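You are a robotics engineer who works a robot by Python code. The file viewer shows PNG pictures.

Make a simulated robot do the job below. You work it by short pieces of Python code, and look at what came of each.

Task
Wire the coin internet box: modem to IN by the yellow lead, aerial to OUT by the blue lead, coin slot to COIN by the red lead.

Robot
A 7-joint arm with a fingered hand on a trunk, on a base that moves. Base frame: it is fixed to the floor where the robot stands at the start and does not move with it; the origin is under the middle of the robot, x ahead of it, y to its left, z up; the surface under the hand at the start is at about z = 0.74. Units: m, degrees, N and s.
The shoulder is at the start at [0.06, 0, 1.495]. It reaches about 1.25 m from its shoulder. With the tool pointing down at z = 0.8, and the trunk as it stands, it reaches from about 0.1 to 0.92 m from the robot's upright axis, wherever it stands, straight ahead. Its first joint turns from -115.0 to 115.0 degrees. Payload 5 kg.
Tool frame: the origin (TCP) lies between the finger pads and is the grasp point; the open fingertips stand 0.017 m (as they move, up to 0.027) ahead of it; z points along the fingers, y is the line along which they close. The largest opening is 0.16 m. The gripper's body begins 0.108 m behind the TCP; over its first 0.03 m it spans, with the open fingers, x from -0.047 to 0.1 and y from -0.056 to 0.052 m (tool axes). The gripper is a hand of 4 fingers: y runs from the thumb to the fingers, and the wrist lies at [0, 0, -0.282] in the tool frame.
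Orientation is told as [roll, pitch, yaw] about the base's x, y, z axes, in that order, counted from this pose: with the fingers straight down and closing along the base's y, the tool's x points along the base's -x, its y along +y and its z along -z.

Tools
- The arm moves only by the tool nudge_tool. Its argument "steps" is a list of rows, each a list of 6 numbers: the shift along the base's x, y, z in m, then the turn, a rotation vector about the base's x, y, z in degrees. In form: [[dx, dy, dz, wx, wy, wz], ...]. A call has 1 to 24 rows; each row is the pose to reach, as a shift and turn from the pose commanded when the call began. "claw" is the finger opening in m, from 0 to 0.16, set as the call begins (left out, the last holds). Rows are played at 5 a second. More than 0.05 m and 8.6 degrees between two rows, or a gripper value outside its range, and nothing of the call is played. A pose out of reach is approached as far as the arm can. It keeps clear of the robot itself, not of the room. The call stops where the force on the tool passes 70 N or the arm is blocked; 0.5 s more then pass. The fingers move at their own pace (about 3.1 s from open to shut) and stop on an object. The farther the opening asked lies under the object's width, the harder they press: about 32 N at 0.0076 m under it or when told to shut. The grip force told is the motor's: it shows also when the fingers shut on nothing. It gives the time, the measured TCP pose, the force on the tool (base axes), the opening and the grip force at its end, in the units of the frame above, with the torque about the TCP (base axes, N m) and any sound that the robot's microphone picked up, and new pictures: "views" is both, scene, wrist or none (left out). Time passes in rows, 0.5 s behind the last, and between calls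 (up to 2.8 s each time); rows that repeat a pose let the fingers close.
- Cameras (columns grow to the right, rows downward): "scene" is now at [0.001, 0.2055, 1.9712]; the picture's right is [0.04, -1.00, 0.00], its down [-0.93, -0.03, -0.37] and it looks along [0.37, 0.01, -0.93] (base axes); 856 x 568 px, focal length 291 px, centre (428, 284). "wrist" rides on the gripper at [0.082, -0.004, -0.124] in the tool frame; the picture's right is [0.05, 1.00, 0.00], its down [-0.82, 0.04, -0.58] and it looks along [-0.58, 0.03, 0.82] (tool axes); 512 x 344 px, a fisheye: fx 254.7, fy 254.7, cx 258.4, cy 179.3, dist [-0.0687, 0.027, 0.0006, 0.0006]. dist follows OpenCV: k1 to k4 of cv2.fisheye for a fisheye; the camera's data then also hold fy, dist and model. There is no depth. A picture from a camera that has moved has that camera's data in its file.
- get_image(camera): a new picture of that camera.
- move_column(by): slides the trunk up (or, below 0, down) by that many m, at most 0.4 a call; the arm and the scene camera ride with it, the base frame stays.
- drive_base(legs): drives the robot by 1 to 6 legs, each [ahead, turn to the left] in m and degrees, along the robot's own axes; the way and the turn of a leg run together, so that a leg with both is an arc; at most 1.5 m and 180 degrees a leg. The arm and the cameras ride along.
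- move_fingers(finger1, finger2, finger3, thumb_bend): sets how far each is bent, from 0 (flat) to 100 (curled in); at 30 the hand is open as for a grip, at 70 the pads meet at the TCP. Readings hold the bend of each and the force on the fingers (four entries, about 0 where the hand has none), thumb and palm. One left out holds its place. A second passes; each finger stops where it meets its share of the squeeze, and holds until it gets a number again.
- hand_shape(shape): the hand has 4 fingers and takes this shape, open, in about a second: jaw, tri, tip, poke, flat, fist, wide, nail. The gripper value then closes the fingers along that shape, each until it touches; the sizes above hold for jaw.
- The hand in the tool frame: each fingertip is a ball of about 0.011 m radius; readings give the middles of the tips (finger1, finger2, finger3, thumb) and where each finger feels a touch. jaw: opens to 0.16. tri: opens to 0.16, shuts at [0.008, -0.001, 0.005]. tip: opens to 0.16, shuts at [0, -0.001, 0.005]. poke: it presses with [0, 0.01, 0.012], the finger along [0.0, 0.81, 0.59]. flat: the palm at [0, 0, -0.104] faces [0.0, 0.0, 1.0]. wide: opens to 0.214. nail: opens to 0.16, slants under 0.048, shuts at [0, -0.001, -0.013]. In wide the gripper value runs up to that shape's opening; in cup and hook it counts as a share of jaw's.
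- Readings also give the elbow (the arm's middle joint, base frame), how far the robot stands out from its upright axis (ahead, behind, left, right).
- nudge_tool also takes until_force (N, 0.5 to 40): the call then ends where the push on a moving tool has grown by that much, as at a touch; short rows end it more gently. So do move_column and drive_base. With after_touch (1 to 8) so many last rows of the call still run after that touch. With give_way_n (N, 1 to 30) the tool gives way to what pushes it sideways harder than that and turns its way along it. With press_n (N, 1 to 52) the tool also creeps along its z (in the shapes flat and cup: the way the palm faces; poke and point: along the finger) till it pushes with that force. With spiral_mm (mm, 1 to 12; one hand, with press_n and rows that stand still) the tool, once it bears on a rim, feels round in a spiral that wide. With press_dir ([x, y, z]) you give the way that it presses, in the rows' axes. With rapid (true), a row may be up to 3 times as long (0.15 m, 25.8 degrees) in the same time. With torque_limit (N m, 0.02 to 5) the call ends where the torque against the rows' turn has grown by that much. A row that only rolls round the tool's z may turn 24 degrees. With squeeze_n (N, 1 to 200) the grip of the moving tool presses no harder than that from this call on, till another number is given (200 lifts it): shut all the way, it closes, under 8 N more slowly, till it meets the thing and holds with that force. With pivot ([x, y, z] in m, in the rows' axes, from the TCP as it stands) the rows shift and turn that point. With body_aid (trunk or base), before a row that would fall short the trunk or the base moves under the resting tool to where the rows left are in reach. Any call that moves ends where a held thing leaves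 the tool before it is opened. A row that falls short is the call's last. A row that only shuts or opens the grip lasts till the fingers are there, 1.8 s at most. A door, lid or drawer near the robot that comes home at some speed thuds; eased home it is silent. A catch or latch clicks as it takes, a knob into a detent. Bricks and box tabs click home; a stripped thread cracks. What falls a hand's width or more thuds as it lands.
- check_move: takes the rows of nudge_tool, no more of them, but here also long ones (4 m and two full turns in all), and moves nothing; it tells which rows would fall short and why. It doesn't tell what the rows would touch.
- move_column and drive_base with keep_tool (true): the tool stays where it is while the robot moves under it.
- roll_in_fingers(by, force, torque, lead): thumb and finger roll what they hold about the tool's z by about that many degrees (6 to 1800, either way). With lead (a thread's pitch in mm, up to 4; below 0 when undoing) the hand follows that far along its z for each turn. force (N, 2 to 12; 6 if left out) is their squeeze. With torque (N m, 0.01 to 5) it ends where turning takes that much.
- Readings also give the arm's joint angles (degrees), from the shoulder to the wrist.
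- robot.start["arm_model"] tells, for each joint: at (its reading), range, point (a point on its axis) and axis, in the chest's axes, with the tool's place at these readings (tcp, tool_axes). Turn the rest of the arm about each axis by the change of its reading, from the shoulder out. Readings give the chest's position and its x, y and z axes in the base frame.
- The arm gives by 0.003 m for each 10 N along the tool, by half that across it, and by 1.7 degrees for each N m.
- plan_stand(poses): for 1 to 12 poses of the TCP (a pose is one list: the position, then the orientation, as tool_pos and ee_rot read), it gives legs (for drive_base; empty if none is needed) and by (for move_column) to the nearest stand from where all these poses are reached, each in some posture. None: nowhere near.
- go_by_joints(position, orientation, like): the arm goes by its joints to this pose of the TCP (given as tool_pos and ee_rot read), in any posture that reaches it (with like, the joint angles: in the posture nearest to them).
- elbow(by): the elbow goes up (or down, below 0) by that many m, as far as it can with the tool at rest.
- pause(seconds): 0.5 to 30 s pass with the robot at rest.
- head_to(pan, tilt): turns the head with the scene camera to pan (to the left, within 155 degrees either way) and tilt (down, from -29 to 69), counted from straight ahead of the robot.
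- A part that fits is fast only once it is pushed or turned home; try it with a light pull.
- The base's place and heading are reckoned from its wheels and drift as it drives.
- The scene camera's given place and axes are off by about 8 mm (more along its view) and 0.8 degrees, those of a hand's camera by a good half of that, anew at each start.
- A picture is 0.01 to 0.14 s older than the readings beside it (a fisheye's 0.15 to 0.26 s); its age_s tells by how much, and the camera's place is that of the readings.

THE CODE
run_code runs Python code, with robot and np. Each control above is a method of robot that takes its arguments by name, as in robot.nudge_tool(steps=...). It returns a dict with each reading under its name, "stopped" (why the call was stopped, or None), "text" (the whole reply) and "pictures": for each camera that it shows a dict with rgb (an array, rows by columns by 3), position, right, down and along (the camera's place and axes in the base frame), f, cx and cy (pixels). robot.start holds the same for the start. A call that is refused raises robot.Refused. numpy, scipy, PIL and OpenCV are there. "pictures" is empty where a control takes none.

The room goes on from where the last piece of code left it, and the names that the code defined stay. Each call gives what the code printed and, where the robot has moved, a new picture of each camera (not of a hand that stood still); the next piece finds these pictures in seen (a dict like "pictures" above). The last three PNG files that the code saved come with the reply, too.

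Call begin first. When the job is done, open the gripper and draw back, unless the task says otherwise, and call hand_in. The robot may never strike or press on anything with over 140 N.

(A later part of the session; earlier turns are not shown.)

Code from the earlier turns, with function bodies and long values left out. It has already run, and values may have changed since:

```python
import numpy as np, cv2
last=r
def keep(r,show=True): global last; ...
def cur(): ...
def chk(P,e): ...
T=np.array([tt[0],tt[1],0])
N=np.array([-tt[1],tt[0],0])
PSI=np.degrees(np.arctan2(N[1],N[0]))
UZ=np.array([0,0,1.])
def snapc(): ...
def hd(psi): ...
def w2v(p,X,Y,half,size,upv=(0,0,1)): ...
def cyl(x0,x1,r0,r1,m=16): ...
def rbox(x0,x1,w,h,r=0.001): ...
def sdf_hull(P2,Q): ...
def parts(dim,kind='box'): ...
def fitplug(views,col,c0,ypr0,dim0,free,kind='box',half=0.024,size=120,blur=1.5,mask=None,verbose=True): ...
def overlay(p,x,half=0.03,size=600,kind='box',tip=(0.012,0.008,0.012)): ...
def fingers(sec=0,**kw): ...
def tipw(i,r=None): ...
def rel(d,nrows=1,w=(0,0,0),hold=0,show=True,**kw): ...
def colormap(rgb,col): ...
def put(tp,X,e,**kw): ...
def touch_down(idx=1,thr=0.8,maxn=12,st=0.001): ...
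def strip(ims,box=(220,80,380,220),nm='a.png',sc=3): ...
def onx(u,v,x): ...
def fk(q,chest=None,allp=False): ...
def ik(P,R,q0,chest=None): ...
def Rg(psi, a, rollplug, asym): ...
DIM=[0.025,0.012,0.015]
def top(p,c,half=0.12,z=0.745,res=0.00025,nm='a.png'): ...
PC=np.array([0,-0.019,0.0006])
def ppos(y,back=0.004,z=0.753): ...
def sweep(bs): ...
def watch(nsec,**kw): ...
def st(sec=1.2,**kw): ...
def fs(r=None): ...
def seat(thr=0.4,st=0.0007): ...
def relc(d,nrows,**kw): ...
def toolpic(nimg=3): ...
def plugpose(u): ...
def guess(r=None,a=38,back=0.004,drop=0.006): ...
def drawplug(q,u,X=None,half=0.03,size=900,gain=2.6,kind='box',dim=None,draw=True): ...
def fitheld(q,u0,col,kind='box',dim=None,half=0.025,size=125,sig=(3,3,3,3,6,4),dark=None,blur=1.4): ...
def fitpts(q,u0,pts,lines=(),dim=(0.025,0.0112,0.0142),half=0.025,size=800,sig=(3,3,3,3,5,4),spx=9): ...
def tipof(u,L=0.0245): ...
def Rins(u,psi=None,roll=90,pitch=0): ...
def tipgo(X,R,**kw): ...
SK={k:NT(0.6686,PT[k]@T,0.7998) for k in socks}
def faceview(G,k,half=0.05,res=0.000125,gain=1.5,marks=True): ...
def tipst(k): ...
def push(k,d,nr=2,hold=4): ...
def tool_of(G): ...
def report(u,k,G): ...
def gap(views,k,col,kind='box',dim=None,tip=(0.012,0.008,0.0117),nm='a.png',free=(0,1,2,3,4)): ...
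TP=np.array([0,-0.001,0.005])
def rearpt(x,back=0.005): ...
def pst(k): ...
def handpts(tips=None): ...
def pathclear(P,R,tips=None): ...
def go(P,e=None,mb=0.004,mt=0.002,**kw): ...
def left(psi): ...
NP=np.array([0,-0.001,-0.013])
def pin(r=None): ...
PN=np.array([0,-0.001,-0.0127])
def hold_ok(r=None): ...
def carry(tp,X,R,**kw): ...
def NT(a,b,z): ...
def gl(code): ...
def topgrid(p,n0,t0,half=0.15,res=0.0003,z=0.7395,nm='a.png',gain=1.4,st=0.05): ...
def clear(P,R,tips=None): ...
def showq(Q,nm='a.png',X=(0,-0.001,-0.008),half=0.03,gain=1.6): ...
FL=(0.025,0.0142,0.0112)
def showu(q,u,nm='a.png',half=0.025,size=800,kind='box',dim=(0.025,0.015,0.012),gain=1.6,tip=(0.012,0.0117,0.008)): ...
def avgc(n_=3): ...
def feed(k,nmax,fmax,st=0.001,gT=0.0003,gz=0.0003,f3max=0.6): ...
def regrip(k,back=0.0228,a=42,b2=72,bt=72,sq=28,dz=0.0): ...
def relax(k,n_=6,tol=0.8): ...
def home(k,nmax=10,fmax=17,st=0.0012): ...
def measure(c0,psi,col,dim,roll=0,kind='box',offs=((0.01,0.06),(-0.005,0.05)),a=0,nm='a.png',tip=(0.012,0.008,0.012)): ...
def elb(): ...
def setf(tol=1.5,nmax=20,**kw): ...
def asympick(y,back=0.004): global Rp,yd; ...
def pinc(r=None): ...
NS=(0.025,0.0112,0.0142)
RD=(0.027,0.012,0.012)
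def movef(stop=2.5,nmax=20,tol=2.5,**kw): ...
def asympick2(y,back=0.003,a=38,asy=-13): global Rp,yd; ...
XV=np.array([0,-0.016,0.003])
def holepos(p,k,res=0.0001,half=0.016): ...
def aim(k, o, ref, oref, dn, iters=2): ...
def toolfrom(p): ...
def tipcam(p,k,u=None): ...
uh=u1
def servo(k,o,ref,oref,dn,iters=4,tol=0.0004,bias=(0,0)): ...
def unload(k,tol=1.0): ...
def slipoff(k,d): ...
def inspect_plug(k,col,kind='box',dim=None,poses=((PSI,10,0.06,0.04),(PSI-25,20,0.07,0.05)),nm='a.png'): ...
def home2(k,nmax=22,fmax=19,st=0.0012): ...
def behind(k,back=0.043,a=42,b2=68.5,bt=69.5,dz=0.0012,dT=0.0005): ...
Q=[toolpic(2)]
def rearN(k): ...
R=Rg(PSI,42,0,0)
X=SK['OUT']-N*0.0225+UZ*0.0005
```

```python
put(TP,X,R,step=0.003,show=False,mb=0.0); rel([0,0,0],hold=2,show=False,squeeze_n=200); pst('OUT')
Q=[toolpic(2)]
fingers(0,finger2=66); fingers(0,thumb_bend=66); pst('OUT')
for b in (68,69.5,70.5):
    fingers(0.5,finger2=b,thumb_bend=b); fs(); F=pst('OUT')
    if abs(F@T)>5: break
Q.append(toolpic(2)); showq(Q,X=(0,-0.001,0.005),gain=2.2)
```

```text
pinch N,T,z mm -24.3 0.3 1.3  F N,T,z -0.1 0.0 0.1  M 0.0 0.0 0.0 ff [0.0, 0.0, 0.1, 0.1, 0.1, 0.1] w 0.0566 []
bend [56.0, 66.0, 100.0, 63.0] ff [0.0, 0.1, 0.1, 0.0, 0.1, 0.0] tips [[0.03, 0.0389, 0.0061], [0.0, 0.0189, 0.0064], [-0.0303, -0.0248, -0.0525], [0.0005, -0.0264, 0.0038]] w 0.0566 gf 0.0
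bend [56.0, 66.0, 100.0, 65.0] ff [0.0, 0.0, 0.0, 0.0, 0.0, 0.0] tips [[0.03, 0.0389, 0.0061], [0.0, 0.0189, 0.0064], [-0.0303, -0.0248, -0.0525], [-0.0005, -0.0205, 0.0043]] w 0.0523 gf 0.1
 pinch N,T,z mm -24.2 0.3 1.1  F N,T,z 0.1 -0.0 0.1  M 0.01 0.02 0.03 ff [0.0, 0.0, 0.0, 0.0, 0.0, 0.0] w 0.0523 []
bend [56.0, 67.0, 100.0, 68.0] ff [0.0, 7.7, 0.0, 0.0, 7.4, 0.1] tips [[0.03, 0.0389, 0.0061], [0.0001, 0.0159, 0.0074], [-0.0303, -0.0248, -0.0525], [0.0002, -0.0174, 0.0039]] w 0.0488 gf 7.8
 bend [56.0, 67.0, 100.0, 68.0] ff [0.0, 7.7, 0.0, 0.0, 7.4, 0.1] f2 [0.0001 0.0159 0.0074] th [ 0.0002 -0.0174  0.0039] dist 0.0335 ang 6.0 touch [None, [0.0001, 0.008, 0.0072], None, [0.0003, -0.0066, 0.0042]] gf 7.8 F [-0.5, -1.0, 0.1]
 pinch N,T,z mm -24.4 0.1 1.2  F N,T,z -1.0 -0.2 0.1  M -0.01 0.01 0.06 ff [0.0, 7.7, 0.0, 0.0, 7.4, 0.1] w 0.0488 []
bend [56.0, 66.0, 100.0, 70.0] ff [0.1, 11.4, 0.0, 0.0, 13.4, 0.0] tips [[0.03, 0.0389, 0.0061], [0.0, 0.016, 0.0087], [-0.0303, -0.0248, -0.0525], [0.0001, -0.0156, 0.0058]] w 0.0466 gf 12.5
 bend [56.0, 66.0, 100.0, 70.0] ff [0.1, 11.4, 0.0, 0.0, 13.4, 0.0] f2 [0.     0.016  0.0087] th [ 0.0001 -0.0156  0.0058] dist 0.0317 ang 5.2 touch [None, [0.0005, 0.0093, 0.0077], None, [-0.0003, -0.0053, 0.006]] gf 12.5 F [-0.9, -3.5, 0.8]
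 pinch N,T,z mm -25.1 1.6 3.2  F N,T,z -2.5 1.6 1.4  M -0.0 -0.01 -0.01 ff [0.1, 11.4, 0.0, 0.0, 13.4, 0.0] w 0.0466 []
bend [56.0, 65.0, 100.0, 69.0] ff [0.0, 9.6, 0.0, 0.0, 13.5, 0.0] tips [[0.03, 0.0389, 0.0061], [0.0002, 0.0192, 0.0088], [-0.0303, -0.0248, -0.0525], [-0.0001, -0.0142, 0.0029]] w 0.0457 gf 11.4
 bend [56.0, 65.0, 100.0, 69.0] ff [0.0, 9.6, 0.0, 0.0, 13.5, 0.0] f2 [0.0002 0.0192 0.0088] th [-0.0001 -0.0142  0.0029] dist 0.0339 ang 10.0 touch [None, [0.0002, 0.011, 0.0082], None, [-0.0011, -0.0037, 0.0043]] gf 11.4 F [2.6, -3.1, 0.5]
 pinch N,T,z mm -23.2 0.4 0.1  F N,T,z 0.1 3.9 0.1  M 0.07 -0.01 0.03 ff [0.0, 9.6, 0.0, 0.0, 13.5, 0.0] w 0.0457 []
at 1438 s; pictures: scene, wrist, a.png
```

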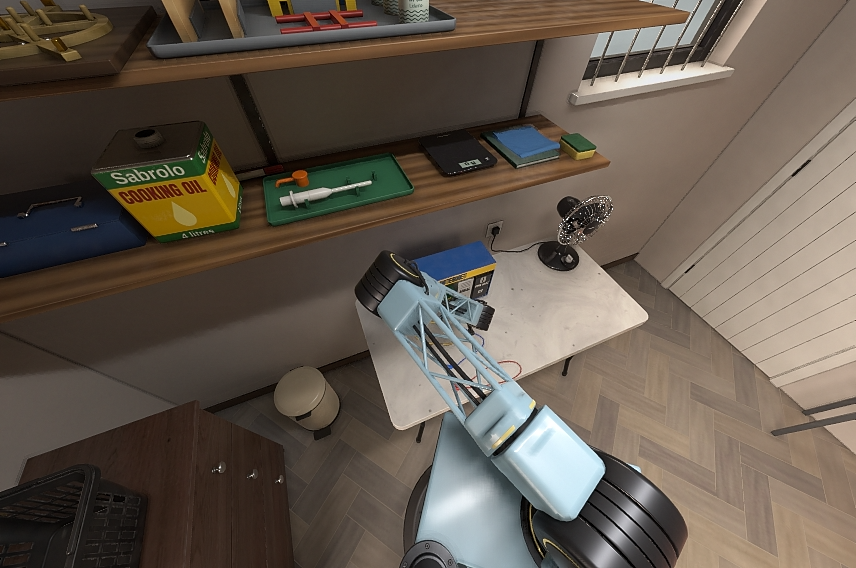

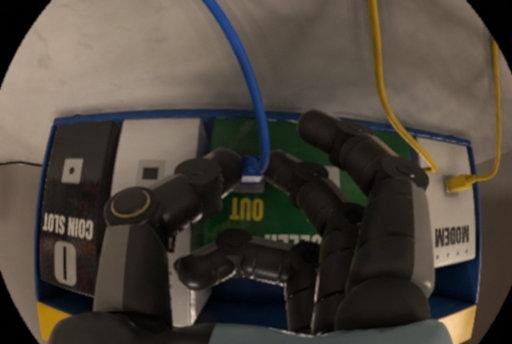

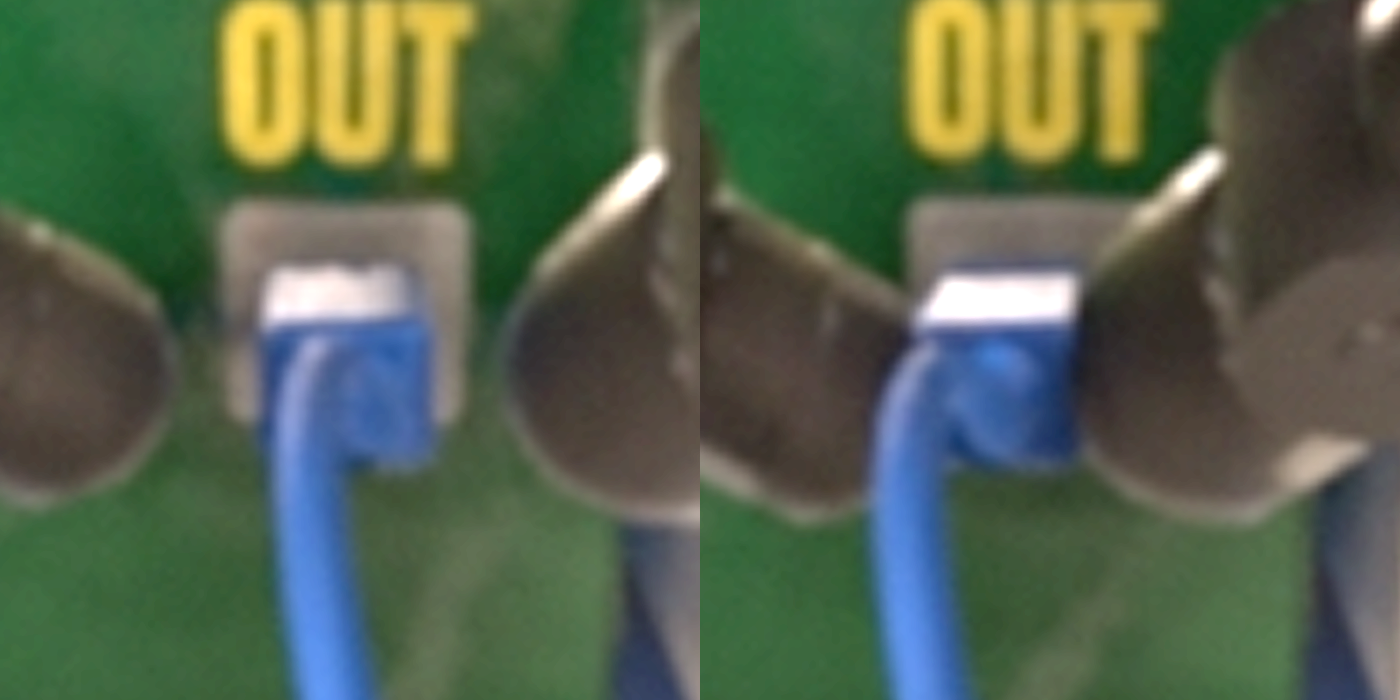

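```python
import inspect
relax('OUT')
q=toolpic(2)
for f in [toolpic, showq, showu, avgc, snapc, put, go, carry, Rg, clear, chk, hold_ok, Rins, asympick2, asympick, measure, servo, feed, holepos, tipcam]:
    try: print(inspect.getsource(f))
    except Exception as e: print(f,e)
showq([q])
```

```text
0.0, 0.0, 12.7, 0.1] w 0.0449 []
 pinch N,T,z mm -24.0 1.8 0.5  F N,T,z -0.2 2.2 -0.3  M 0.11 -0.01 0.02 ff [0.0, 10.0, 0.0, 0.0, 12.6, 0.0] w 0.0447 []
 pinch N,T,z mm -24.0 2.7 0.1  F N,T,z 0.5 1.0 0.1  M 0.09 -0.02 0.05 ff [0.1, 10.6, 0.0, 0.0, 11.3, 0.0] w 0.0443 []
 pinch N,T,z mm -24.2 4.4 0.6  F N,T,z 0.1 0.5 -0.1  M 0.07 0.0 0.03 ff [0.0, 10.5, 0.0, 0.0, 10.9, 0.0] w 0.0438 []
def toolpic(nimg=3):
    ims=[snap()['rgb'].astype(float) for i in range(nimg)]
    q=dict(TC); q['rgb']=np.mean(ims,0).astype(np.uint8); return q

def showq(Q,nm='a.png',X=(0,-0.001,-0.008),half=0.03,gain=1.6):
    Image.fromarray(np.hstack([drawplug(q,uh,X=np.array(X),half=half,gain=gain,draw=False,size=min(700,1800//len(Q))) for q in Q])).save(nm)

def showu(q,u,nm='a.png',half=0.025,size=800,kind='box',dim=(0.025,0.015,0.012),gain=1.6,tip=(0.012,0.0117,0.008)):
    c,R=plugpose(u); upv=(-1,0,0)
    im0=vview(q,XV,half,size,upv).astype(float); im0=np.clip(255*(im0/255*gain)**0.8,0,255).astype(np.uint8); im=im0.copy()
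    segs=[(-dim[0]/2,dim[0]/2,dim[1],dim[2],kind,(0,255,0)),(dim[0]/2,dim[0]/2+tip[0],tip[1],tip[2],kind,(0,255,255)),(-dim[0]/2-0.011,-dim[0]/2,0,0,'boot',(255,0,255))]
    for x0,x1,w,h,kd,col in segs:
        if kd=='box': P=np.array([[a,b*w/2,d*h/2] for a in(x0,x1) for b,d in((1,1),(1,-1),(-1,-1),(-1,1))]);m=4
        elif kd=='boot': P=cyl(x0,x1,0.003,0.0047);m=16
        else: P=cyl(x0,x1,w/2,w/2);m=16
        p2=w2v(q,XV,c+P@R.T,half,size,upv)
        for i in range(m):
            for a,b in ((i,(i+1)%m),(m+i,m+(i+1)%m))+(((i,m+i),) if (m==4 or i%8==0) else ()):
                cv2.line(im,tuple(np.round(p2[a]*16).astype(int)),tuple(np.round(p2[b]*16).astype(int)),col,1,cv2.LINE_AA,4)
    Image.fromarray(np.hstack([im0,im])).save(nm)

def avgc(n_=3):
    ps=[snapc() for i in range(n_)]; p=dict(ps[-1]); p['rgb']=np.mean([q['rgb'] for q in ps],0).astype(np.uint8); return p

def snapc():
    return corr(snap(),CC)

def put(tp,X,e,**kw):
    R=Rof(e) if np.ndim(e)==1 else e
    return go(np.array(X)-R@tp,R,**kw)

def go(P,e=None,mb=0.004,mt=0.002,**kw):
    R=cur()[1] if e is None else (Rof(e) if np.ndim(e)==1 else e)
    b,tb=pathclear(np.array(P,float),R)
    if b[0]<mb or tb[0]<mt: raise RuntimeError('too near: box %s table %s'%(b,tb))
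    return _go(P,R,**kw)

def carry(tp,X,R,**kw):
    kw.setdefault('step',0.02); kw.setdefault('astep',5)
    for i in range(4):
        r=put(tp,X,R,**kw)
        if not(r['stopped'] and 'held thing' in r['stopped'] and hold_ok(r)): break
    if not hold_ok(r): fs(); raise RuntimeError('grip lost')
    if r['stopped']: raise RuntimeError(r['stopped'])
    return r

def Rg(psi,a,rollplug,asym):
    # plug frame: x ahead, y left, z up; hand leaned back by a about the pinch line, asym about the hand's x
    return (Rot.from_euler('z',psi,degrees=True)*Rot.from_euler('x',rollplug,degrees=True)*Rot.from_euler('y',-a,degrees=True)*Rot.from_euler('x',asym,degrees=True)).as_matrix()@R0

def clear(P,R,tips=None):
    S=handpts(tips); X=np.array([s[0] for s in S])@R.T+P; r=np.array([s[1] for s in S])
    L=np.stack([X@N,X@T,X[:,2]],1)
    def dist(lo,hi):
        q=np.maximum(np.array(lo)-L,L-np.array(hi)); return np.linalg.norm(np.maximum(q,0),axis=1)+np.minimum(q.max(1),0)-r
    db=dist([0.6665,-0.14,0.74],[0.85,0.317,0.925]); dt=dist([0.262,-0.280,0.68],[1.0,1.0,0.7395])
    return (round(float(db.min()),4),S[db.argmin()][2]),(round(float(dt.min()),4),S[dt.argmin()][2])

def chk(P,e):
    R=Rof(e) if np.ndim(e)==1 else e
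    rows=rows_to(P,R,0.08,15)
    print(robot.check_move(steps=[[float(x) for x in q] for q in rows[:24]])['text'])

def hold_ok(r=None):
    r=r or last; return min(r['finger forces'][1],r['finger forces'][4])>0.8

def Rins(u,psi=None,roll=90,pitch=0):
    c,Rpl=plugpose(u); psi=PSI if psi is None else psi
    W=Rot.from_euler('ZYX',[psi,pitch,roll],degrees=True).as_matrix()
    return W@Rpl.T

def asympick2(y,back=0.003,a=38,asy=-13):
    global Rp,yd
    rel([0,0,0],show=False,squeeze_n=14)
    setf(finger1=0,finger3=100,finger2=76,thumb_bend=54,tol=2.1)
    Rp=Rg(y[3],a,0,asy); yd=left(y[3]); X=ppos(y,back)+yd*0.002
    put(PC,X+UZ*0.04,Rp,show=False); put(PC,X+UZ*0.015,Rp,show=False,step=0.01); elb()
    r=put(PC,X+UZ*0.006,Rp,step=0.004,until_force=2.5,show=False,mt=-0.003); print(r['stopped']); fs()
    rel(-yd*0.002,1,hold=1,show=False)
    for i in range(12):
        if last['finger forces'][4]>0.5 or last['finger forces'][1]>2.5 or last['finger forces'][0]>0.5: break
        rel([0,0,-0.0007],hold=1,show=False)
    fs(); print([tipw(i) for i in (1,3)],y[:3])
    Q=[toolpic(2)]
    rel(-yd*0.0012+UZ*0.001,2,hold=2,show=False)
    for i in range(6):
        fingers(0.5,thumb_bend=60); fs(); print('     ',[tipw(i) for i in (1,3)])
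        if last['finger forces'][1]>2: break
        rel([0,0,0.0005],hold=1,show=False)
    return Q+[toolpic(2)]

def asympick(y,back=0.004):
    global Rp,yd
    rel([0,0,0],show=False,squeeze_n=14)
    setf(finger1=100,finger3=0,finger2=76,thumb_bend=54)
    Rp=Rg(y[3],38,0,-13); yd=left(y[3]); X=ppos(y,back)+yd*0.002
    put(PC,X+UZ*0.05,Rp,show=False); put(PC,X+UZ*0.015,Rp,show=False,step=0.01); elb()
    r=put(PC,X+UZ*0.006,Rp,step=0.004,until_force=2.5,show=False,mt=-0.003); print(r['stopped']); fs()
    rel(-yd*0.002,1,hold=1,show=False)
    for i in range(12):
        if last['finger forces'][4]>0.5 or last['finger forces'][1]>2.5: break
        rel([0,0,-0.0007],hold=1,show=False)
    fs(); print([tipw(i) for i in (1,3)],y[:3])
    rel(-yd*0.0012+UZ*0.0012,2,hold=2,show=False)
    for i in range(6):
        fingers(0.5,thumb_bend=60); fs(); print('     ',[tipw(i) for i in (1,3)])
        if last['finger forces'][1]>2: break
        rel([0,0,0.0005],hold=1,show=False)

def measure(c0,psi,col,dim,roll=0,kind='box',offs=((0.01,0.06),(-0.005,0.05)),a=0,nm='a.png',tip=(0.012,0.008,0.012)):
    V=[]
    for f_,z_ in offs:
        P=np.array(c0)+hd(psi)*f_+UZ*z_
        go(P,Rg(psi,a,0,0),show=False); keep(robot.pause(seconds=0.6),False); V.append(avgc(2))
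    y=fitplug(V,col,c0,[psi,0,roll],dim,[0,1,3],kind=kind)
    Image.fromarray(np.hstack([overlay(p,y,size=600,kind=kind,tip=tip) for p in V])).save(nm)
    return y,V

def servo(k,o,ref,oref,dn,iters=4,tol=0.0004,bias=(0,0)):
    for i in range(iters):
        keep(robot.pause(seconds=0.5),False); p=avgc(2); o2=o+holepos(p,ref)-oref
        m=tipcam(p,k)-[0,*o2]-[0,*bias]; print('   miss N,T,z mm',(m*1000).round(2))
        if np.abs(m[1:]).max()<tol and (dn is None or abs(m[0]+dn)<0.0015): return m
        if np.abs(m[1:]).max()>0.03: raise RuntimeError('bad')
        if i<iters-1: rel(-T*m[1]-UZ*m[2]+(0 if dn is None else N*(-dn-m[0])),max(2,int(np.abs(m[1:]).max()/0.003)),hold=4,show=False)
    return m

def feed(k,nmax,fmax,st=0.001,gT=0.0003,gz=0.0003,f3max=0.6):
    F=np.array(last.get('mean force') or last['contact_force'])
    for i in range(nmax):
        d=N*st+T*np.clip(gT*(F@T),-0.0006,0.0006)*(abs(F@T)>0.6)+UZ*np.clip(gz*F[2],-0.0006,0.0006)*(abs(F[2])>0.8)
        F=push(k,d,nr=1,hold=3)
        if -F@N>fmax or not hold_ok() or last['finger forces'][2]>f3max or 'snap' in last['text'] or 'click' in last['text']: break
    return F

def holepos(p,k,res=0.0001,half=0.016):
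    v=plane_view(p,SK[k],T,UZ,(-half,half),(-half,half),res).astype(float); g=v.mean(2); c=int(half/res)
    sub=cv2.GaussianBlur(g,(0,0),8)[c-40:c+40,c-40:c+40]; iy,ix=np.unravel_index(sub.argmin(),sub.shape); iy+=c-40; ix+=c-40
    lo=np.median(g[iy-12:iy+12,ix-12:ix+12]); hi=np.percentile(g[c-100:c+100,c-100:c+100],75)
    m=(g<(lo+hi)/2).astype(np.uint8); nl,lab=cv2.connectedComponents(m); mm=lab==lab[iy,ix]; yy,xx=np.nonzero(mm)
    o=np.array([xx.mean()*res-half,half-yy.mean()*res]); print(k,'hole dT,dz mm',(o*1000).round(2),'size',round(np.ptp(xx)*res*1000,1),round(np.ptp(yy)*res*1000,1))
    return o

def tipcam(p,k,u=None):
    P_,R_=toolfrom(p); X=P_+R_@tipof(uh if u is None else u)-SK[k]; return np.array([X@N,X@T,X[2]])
at 1442 s; pictures: scene, wrist, a.png
```

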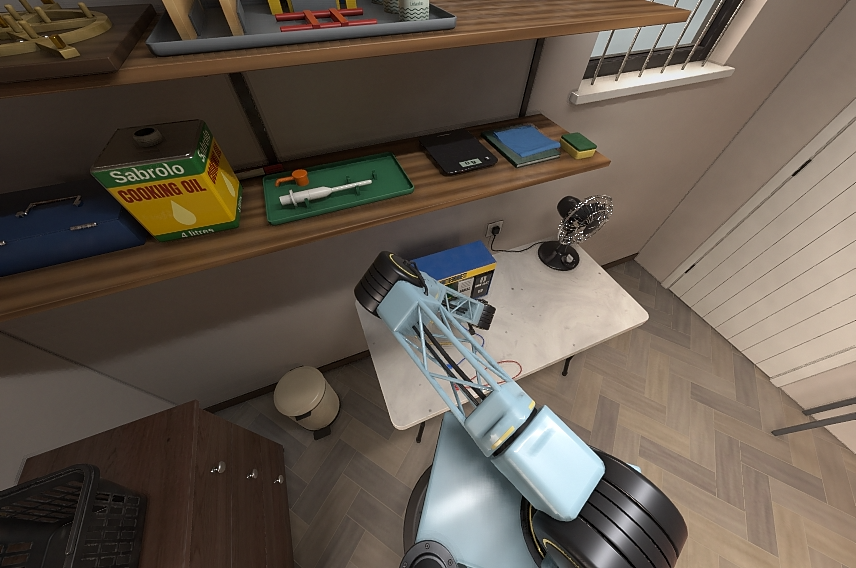

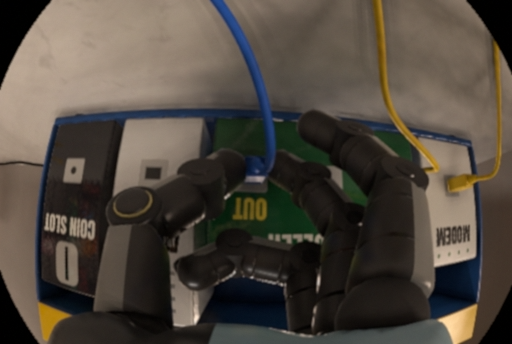

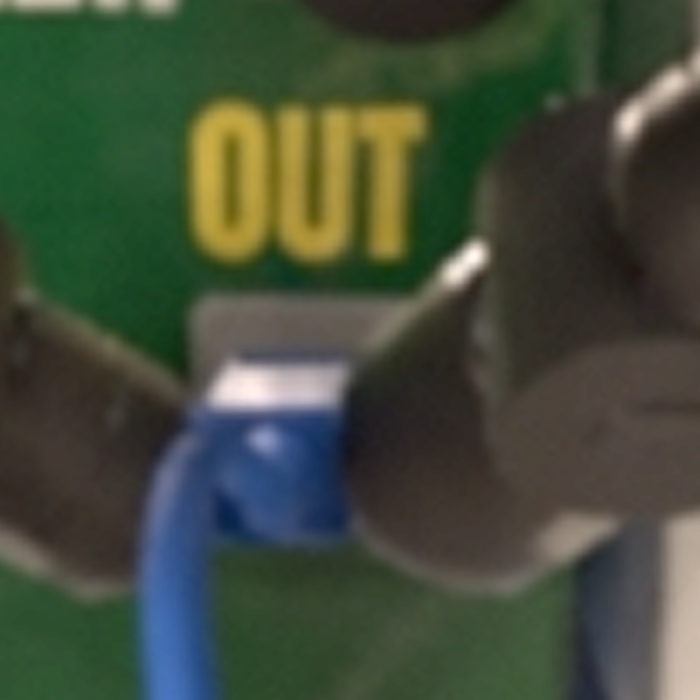

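```python
rel([0,0,0],hold=3,show=False,squeeze_n=6); pst('OUT')
fingers(0.5,finger2=61,thumb_bend=62); pst('OUT')
fingers(0.5,finger2=60,thumb_bend=60); pst('OUT'); fs()
R=Rg(PSI,42,0,0); X=SK['OUT']-N*0.041+UZ*0.0008+T*0.0005
r=put(TP,X,R,step=0.004,until_force=3,show=False); print(r['stopped'])
rel([0,0,0],hold=2,show=False,squeeze_n=28); pst('OUT')
q1=toolpic(2)
fingers(0.5,finger2=69.5); fs(); pst('OUT')
fingers(0.5,thumb_bend=70); fs(); pst('OUT')
q2=toolpic(2)
showq([q1,q2])
```

```text
pinch N,T,z mm -24.1 2.5 1.6  F N,T,z -1.4 -0.9 0.3  M 0.02 -0.01 0.06 ff [0.0, 4.4, 0.0, 0.0, 3.5, 0.0] w 0.0463 []
bend [56.0, 61.0, 100.0, 62.0] ff [0.1, 0.0, 0.0, 0.1, 0.1, 0.1] tips [[0.03, 0.0389, 0.0061], [-0.0003, 0.0277, 0.0072], [-0.0303, -0.0248, -0.0525], [0.0, -0.028, 0.0033]] w 0.0584 gf 0.1
 pinch N,T,z mm -23.7 3.3 0.1  F N,T,z -0.3 0.1 -0.1  M -0.02 -0.0 0.02 ff [0.1, 0.0, 0.0, 0.1, 0.1, 0.1] w 0.0584 []
bend [56.0, 60.0, 100.0, 60.0] ff [0.0, 0.1, 0.1, 0.0, 0.1, 0.0] tips [[0.03, 0.0389, 0.0061], [-0.0008, 0.0316, 0.0062], [-0.0303, -0.0248, -0.0525], [-0.0003, -0.0333, 0.0034]] w 0.0628 gf 0.0
 pinch N,T,z mm -23.7 3.3 0.1  F N,T,z 0.5 -0.3 0.1  M 0.0 -0.04 0.03 ff [0.0, 0.1, 0.1, 0.0, 0.1, 0.0] w 0.0628 []
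 bend [56.0, 60.0, 100.0, 60.0] ff [0.0, 0.1, 0.1, 0.0, 0.1, 0.0] f2 [-0.0008  0.0316  0.0062] th [-0.0003 -0.0333  0.0034] dist 0.065 ang 2.5 touch None gf 0.0 F [-0.5, 0.0, 0.2]
None
 pinch N,T,z mm -40.5 -0.7 1.5  F N,T,z 0.3 -0.2 0.0  M 0.01 0.02 -0.01 ff [0.0, 0.1, 0.0, 0.0, 0.0, 0.0] w 0.0628 []
bend [56.0, 69.0, 100.0, 60.0] ff [0.1, 0.2, 0.0, 0.1, 0.0, 0.0] tips [[0.03, 0.0389, 0.0061], [-0.0002, 0.0127, 0.0061], [-0.0303, -0.0248, -0.0525], [-0.0003, -0.0333, 0.0034]] w 0.0625 gf 0.1
 bend [56.0, 69.0, 100.0, 60.0] ff [0.1, 0.2, 0.0, 0.1, 0.0, 0.0] f2 [-0.0002  0.0127  0.0061] th [-0.0003 -0.0333  0.0034] dist 0.0461 ang 3.4 touch None gf 0.1 F [0.5, 0.6, 0.6]
 pinch N,T,z mm -40.5 -0.9 1.5  F N,T,z -0.2 -0.3 -0.0  M 0.01 0.03 0.02 ff [0.1, 0.2, 0.0, 0.1, 0.0, 0.0] w 0.0625 []
bend [56.0, 70.0, 100.0, 70.0] ff [0.1, 1.7, 0.0, 0.0, 0.4, 0.0] tips [[0.03, 0.0389, 0.0061], [0.0003, 0.0119, 0.006], [-0.0303, -0.0248, -0.0525], [-0.0002, -0.0141, 0.0043]] w 0.0459 gf 1.5
 bend [56.0, 70.0, 100.0, 70.0] ff [0.1, 1.7, 0.0, 0.0, 0.4, 0.0] f2 [0.0003 0.0119 0.006 ] th [-0.0002 -0.0141  0.0043] dist 0.0261 ang 3.7 touch [None, [-0.0018, 0.0034, 0.0081], None, [-0.0009, -0.0034, 0.0083]] gf 1.5 F [0.2, 0.0, 0.3]
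 pinch N,T,z mm -40.4 -0.8 1.4  F N,T,z 0.0 -0.2 0.3  M -0.0 0.05 -0.03 ff [0.1, 1.7, 0.0, 0.0, 0.4, 0.0] w 0.0459 []
at 1451 s; pictures: scene, wrist, a.png
```

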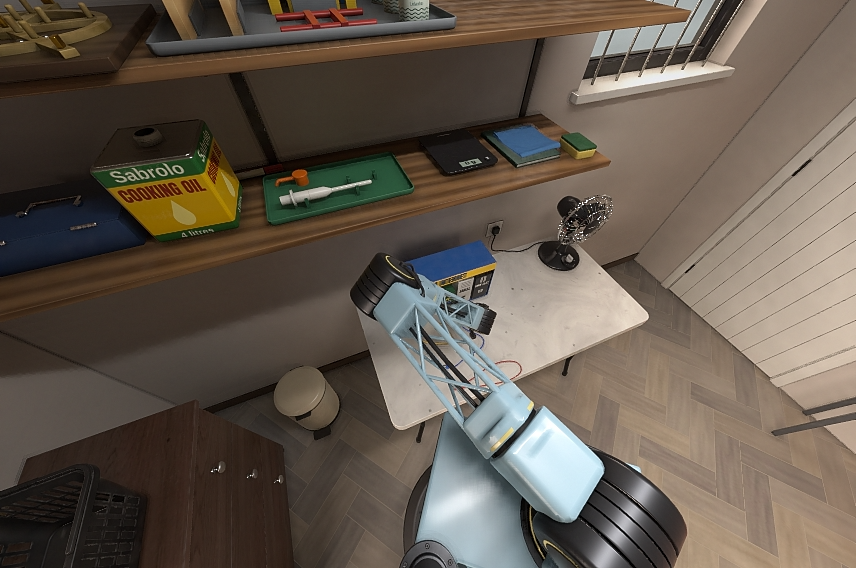

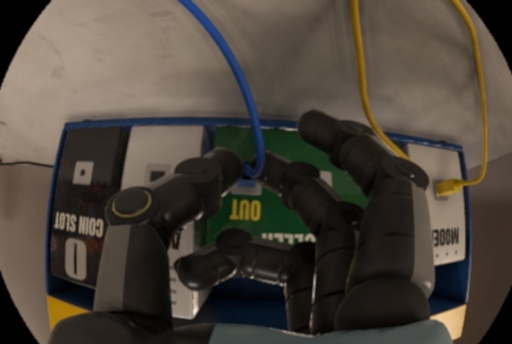

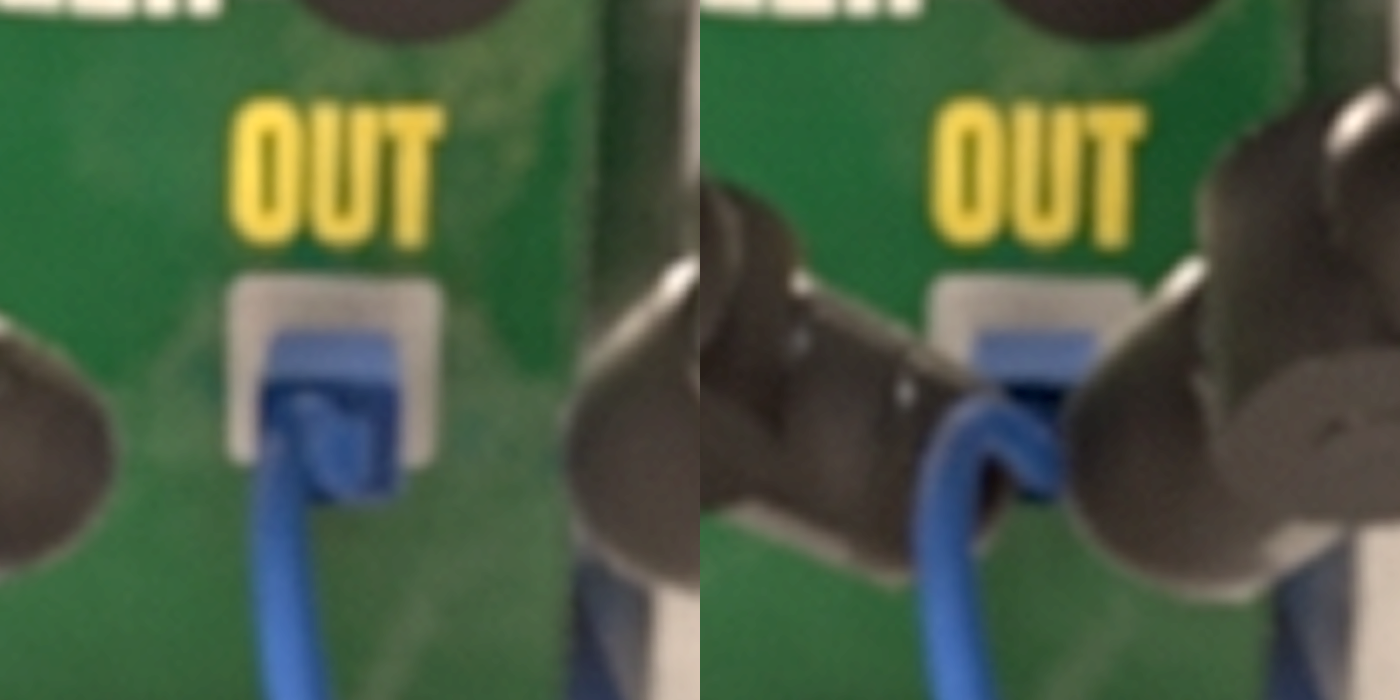

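```python
def home3(k,nmax=14,fmax=19,st=0.0012,lim=-0.028):
    for i in range(nmax):
        F=np.array(last.get('mean force') or last['contact_force'])
        d=N*st+T*np.clip(0.0002*(F@T),-0.0004,0.0004)*(abs(F@T)>1.2)+UZ*np.clip(0.0002*F[2],-0.0004,0.0004)*(abs(F[2])>1.5)
        rel(d,1,hold=2,show=False); F=pst(k); f=np.array(last['fingertips']); print('      touch N',rearN(k),'dist',round(np.linalg.norm(f[1]-f[3]),4))
        P,R=cur()
        if 'heard' in last['text'] or -F@N>fmax or last['finger forces'][2]>1 or last['finger forces'][0]>1 or (P+R@TP-SK[k])@N>lim: break
home3('OUT')
showq([toolpic(2)])
```

```text
pinch N,T,z mm -40.6 -0.7 1.4  F N,T,z -2.2 -0.4 0.5  M 0.01 -0.02 -0.01 ff [0.1, 1.7, 0.0, 0.0, 0.4, 0.1] w 0.0464 []
      touch N [-38.4, -39.8] dist 0.0257
 pinch N,T,z mm -40.9 -0.9 1.6  F N,T,z -2.7 -0.2 -0.2  M 0.04 0.0 -0.01 ff [0.0, 3.7, 0.1, 0.1, 1.5, 0.0] w 0.0465 ['stopped in row 2: the held thing left the tool; the commanded pose is now the measured one']
      touch N [-38.2, -39.5] dist 0.0257
 pinch N,T,z mm -39.0 1.2 0.4  F N,T,z -0.6 0.7 0.2  M 0.02 0.02 0.02 ff [0.1, 3.1, 0.0, 0.1, 1.4, 0.1] w 0.0421 []
      touch N [-38.0, -37.0] dist 0.0266
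 pinch N,T,z mm -39.1 0.9 0.4  F N,T,z -3.0 0.0 -0.0  M -0.0 -0.01 -0.01 ff [0.1, 3.7, 0.0, 0.0, 1.5, 0.0] w 0.0431 []
      touch N [-37.4, -38.1] dist 0.027
 pinch N,T,z mm -39.0 -0.6 2.3  F N,T,z -4.8 -0.2 0.0  M -0.01 0.0 0.06 ff [0.1, 3.8, 0.0, 0.1, 1.8, 0.0] w 0.0428 []
      touch N [-37.7, -37.2] dist 0.0266
 pinch N,T,z mm -37.8 0.4 3.5  F N,T,z -7.2 -0.7 -0.3  M -0.0 -0.03 0.04 ff [0.0, 4.4, 0.0, 0.1, 2.4, 0.1] w 0.0427 []
      touch N [-37.2, -36.8] dist 0.0247
 pinch N,T,z mm -35.3 0.3 1.6  F N,T,z -5.2 -1.0 0.0  M 0.02 -0.01 0.05 ff [0.0, 4.5, 0.0, 0.0, 2.2, 0.0] w 0.0496 []
      touch N [-29.3, -27.5] dist 0.0275
 pinch N,T,z mm -36.3 3.0 2.5  F N,T,z -4.8 0.7 0.0  M 0.05 -0.04 0.06 ff [0.1, 4.6, 0.1, 0.1, 5.3, 0.0] w 0.0395 []
      touch N [-28.9, -30.7] dist 0.0262
 pinch N,T,z mm -32.6 0.9 0.4  F N,T,z -6.7 -0.3 0.1  M 0.05 0.0 0.07 ff [0.0, 5.1, 0.1, 0.0, 4.3, 0.1] w 0.049 ['stopped in row 3: the held thing left the tool; the commanded pose is now the measured one']
      touch N [-28.3, -28.5] dist 0.0325
 pinch N,T,z mm -33.8 0.1 0.5  F N,T,z -10.2 3.1 1.3  M 0.04 -0.05 0.03 ff [0.0, 5.2, 0.0, 0.0, 3.5, 0.1] w 0.045 []
      touch N [-27.4, -26.5] dist 0.028
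 pinch N,T,z mm -32.4 -0.3 2.4  F N,T,z -2.3 0.6 0.0  M 0.03 -0.01 -0.04 ff [0.1, 5.5, 0.0, 0.1, 6.5, 0.0] w 0.0474 ['stopped in row 2: the held thing left the tool; the commanded pose is now the measured one']
      touch N [-27.3, -27.7] dist 0.0329
 pinch N,T,z mm -34.5 -1.0 2.2  F N,T,z -7.1 0.8 -0.0  M -0.05 -0.04 -0.01 ff [0.0, 4.0, 0.1, 0.0, 6.3, 0.0] w 0.0451 []
      touch N [-27.7, -26.9] dist 0.0274
 pinch N,T,z mm -35.6 2.2 0.9  F N,T,z -10.8 1.2 0.2  M 0.02 -0.07 -0.02 ff [0.0, 6.1, 0.1, 0.0, 9.5, 0.0] w 0.044 []
      touch N [-29.2, -28.3] dist 0.028
 pinch N,T,z mm -32.4 -2.0 1.3  F N,T,z -9.7 -0.2 -0.2  M 0.03 -0.05 0.07 ff [0.0, 7.6, 0.0, 0.1, 1.0, 0.0] w 0.0484 []
      touch N [-25.4, -26.1] dist 0.0283
at 1465 s; pictures: scene, wrist, a.png
```

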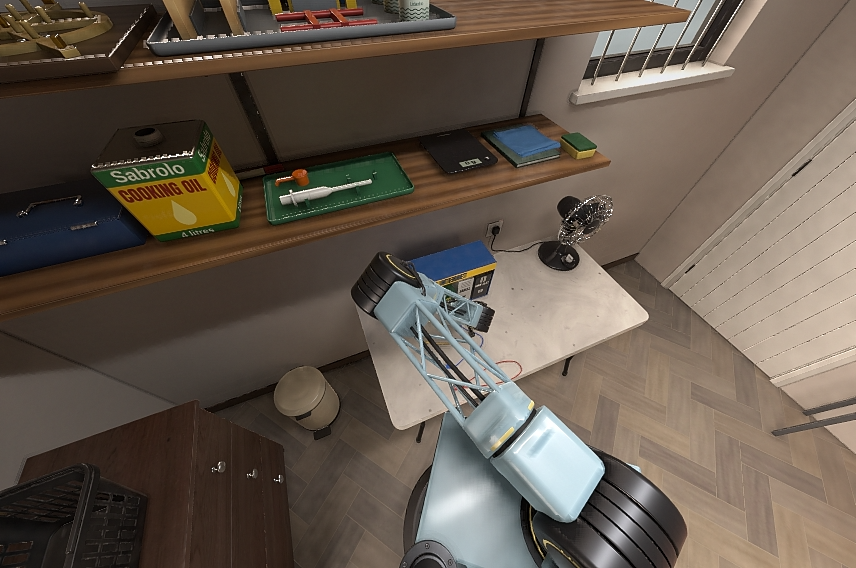

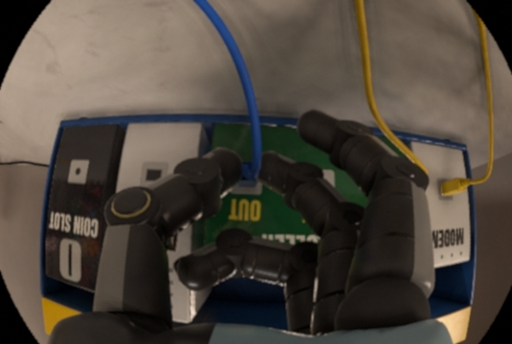

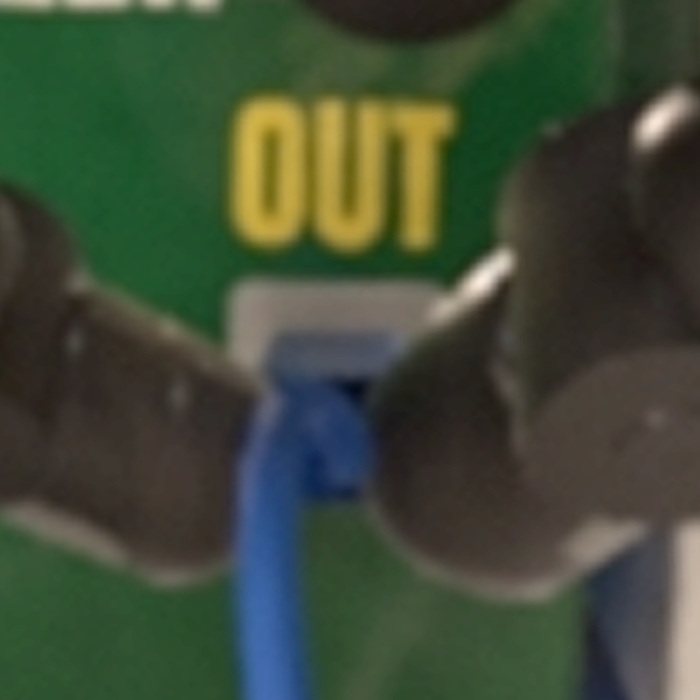

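```python
keep(robot.pause(seconds=1),False); pst('OUT'); fs()
home3('OUT',nmax=5,fmax=18,st=0.001)
print(last['text'])
showq([toolpic(2)])
```

```text
pinch N,T,z mm -32.2 -0.9 0.7  F N,T,z -8.0 -1.5 -0.3  M 0.01 -0.06 0.06 ff [0.0, 7.7, 0.1, 0.0, 2.1, 0.0] w 0.0462 []
 bend [56.0, 69.0, 100.0, 67.0] ff [0.0, 7.7, 0.1, 0.0, 2.1, 0.0] f2 [-0.0002  0.0131  0.0059] th [ 0.0004 -0.0139  0.0022] dist 0.0273 ang 7.8 touch [None, [-0.0044, 0.0078, 0.0111], None, [-0.0063, -0.007, 0.008]] gf 5.4 F [-6.3, -2.8, -0.7]
 pinch N,T,z mm -32.0 -0.8 0.3  F N,T,z -9.5 -1.4 0.1  M -0.01 0.01 0.09 ff [0.0, 8.4, 0.1, 0.0, 2.4, 0.1] w 0.0461 []
      touch N [-25.8, -25.7] dist 0.0273
 pinch N,T,z mm -33.0 0.9 2.4  F N,T,z -9.9 1.4 1.0  M 0.01 -0.06 -0.1 ff [0.0, 4.5, 0.1, 0.0, 14.2, 0.0] w 0.0418 ['heard: snap']
      touch N [-26.9, -23.9] dist 0.0262
t: 1467.5
tool_pos: [0.5671, 0.3, 0.8059]
ee_rot: [-0.7, -41.8, 37.6]
contact_force: [-7.2, -11.5, 1.5]
mean force: [-7.01, -7.15, 1.03]
moment: [-0.03, 0.05, -0.1]
grip_width: 0.0418
gripper_force: 9.3
shape: fingers
bend: [56.0, 66.0, 100.0, 70.0]
finger forces: [0.0, 4.5, 0.1, 0.0, 14.2, 0.0]
fingertips: [[0.03, 0.0389, 0.0061], [0.0, 0.0172, 0.0081], [-0.0303, -0.0248, -0.0525], [0.0003, -0.009, 0.0067]]
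touch: [-, [-0.0022, 0.0107, 0.0116], -, [-0.0063, -0.0037, 0.0116]]
joint angles: [-57.3, 85.9, -39.9, 107.7, -22.8, -56.9, -38.7]
elbow: [0.2108, 0.4065, 1.3694]
joints allow a turn about the tool's z of: [320.0, -40.0]
trunk travel left (down, up): [-0.722, 0.268]
robot x, y, heading: [-0.1352, 0.002, -0.2]
stands out: [0.737, 0.31, 0.502, 0.35]
chest position: [-0.1415, -0.0001, 1.366]
chest axes: [[1.0, -0.002, 0.0003], [0.002, 1.0, 0.0003], [-0.0003, -0.0003, 1.0]]
head pan, tilt: [15.1, 52.0]
heard: snap
at 1468 s; pictures: scene, wrist, a.png
```

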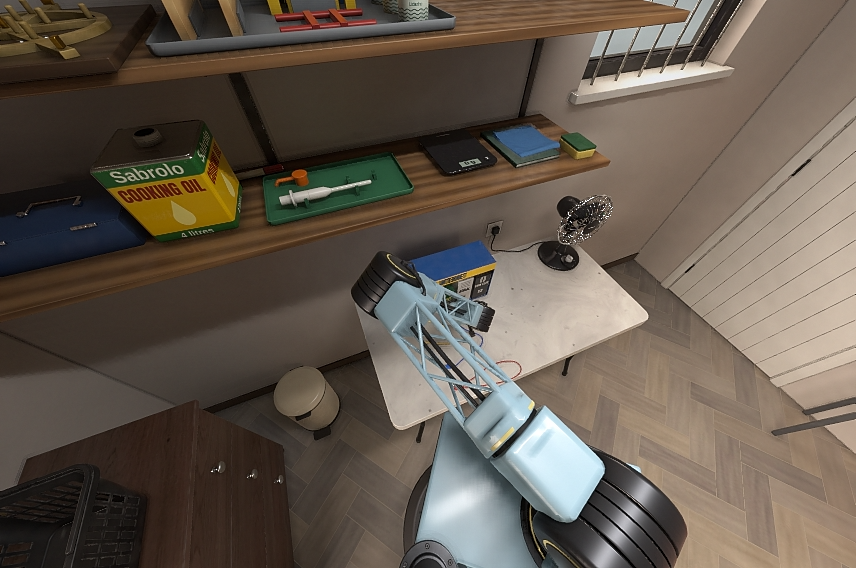

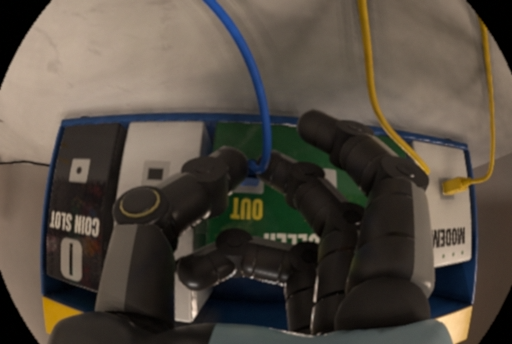

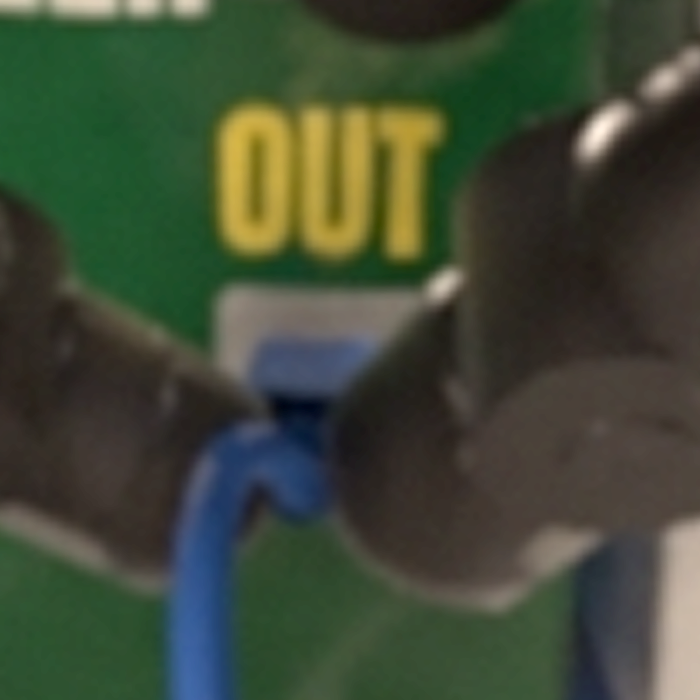

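```python
rel(-N*0.002,1,hold=1,show=False,squeeze_n=5); pst('OUT')
fingers(0.5,finger2=60,thumb_bend=60); pst('OUT'); fs()
rel(UZ*0.04-N*0.01,4,show=False); fs()
x,V=inspect_plug('OUT','blue')
```

```text
pinch N,T,z mm -31.7 0.2 2.4  F N,T,z -6.4 -0.2 0.1  M 0.04 -0.02 0.03 ff [0.0, 4.0, 0.1, 0.0, 4.4, 0.1] w 0.0458 []
bend [56.0, 65.0, 100.0, 65.0] ff [0.1, 0.0, 0.0, 0.1, 0.0, 0.0] tips [[0.03, 0.0389, 0.0061], [-0.0006, 0.0206, 0.006], [-0.0303, -0.0248, -0.0525], [-0.0005, -0.0227, 0.0035]] w 0.053 gf 0.0
 pinch N,T,z mm -29.6 0.3 1.4  F N,T,z 0.2 0.1 0.1  M 0.02 0.01 0.02 ff [0.1, 0.0, 0.0, 0.1, 0.0, 0.0] w 0.053 []
 bend [56.0, 65.0, 100.0, 65.0] ff [0.1, 0.0, 0.0, 0.1, 0.0, 0.0] f2 [-0.0006  0.0206  0.006 ] th [-0.0005 -0.0227  0.0035] dist 0.0434 ang 3.3 touch None gf 0.0 F [-0.5, -0.9, -0.2]
 bend [56.0, 62.0, 100.0, 60.0] ff [0.0, 0.0, 0.0, 0.1, 0.0, 0.0] f2 [0.0005 0.0272 0.0062] th [-0.0007 -0.0318  0.004 ] dist 0.0591 ang 2.1 touch None gf 0.1 F [-0.4, -0.5, 0.4]
fit c [582.7881 312.7622 799.8   ] ypr [37.648  0.    90.   ] dim [25. 12. 15.] rms 0.17675376641435145
OUT shoulder N,T,z mm -3.6 -0.7 0.0 yaw 0.0
at 1476 s; pictures: scene, wrist, a.png
```

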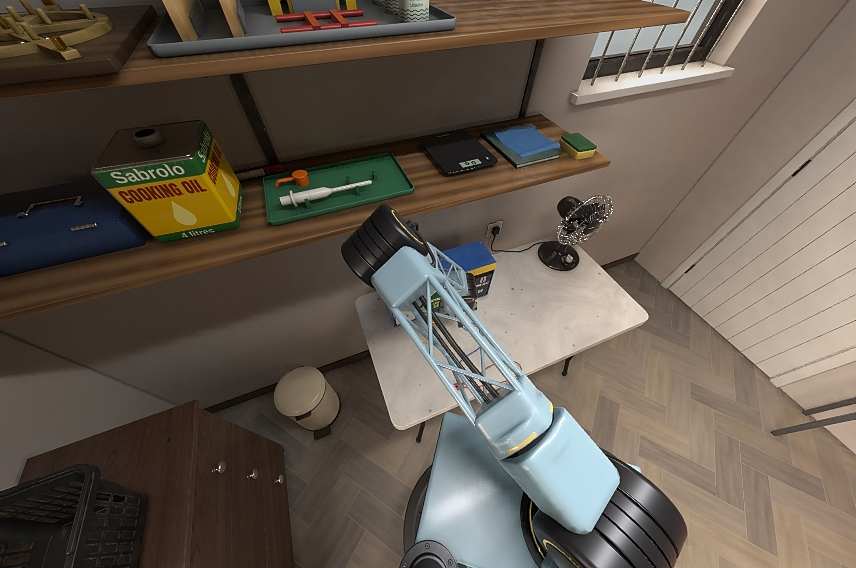

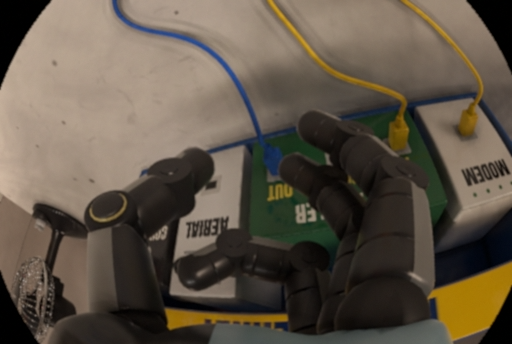

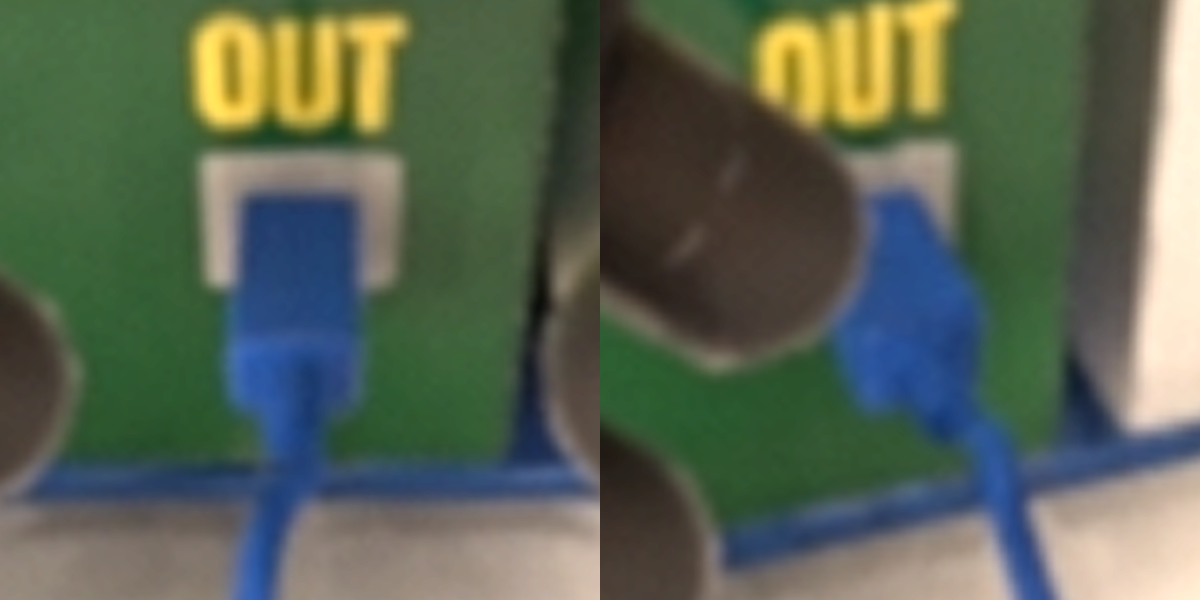

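```python
print(PC,NP,PN,XV,DIM,RD,NS,FL,uh)
go(NT(0.50,0.06,0.90),Rg(PSI,0,0,0),show=False)
setf(finger1=30,finger2=30,finger3=30,thumb_bend=30)
go(NT(0.42,0.04,0.90),Rg(PSI,0,0,0),show=False); keep(robot.pause(seconds=0.6),False)
p=avgc(2); print(elb())
```

```text
[ 0.     -0.019   0.0006] [ 0.    -0.001 -0.013] [ 0.     -0.001  -0.0127] [ 0.    -0.016  0.003] [0.025, 0.012, 0.015] (0.027, 0.012, 0.012) (0.025, 0.0112, 0.0142) (0.025, 0.0142, 0.0112) [  3.0875 -14.8113   3.9826  -9.3175  45.1722  -0.1182]
setf 20 calls
 bend [37.0, 30.0, 41.0, 31.0] ff [0.0, 0.0, 0.1, 0.0, 0.0, 0.1] f2 [0.0005 0.091  0.0059] th [ 0.0001 -0.0912  0.0049] dist 0.1822 ang 0.3 touch None gf 0.0 F [-0.3, -0.3, 0.3]
elbow N,T,z 0.367 -0.189 1.581 joints [-58.7, 60.6, -34.8, 124.4, -89.9, -29.8, 1.9]
None
at 1503 s; pictures: scene, wrist
```

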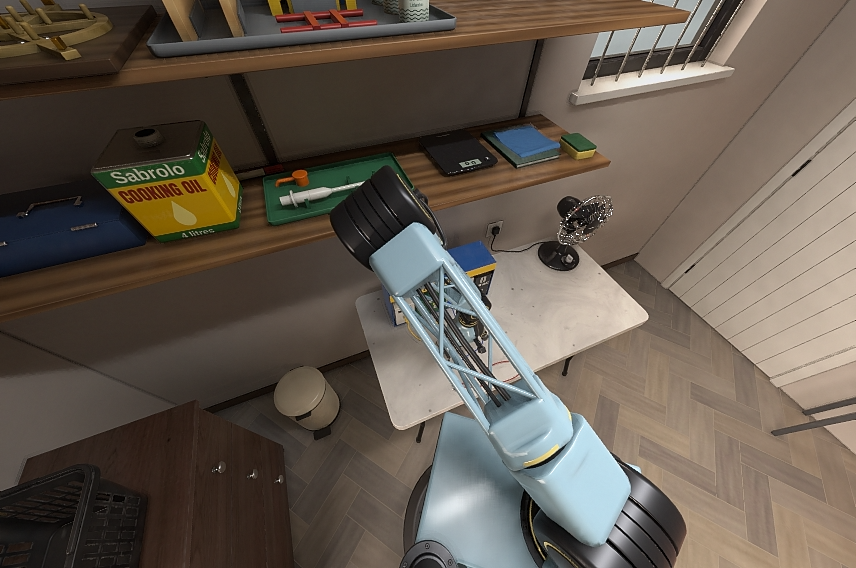

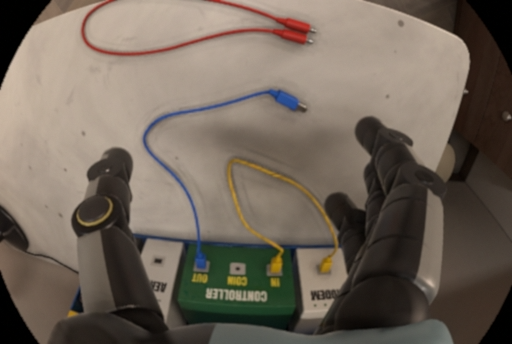

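```python
topgrid(p,0.47,0.05,half=0.25,res=0.0005,z=0.746,nm='b.png')
topgrid(p,0.40,0.0,half=0.09,res=0.0002,z=0.746,nm='c.png',st=0.02)
```

```text
at 1503 s; pictures: b.png, c.png
```

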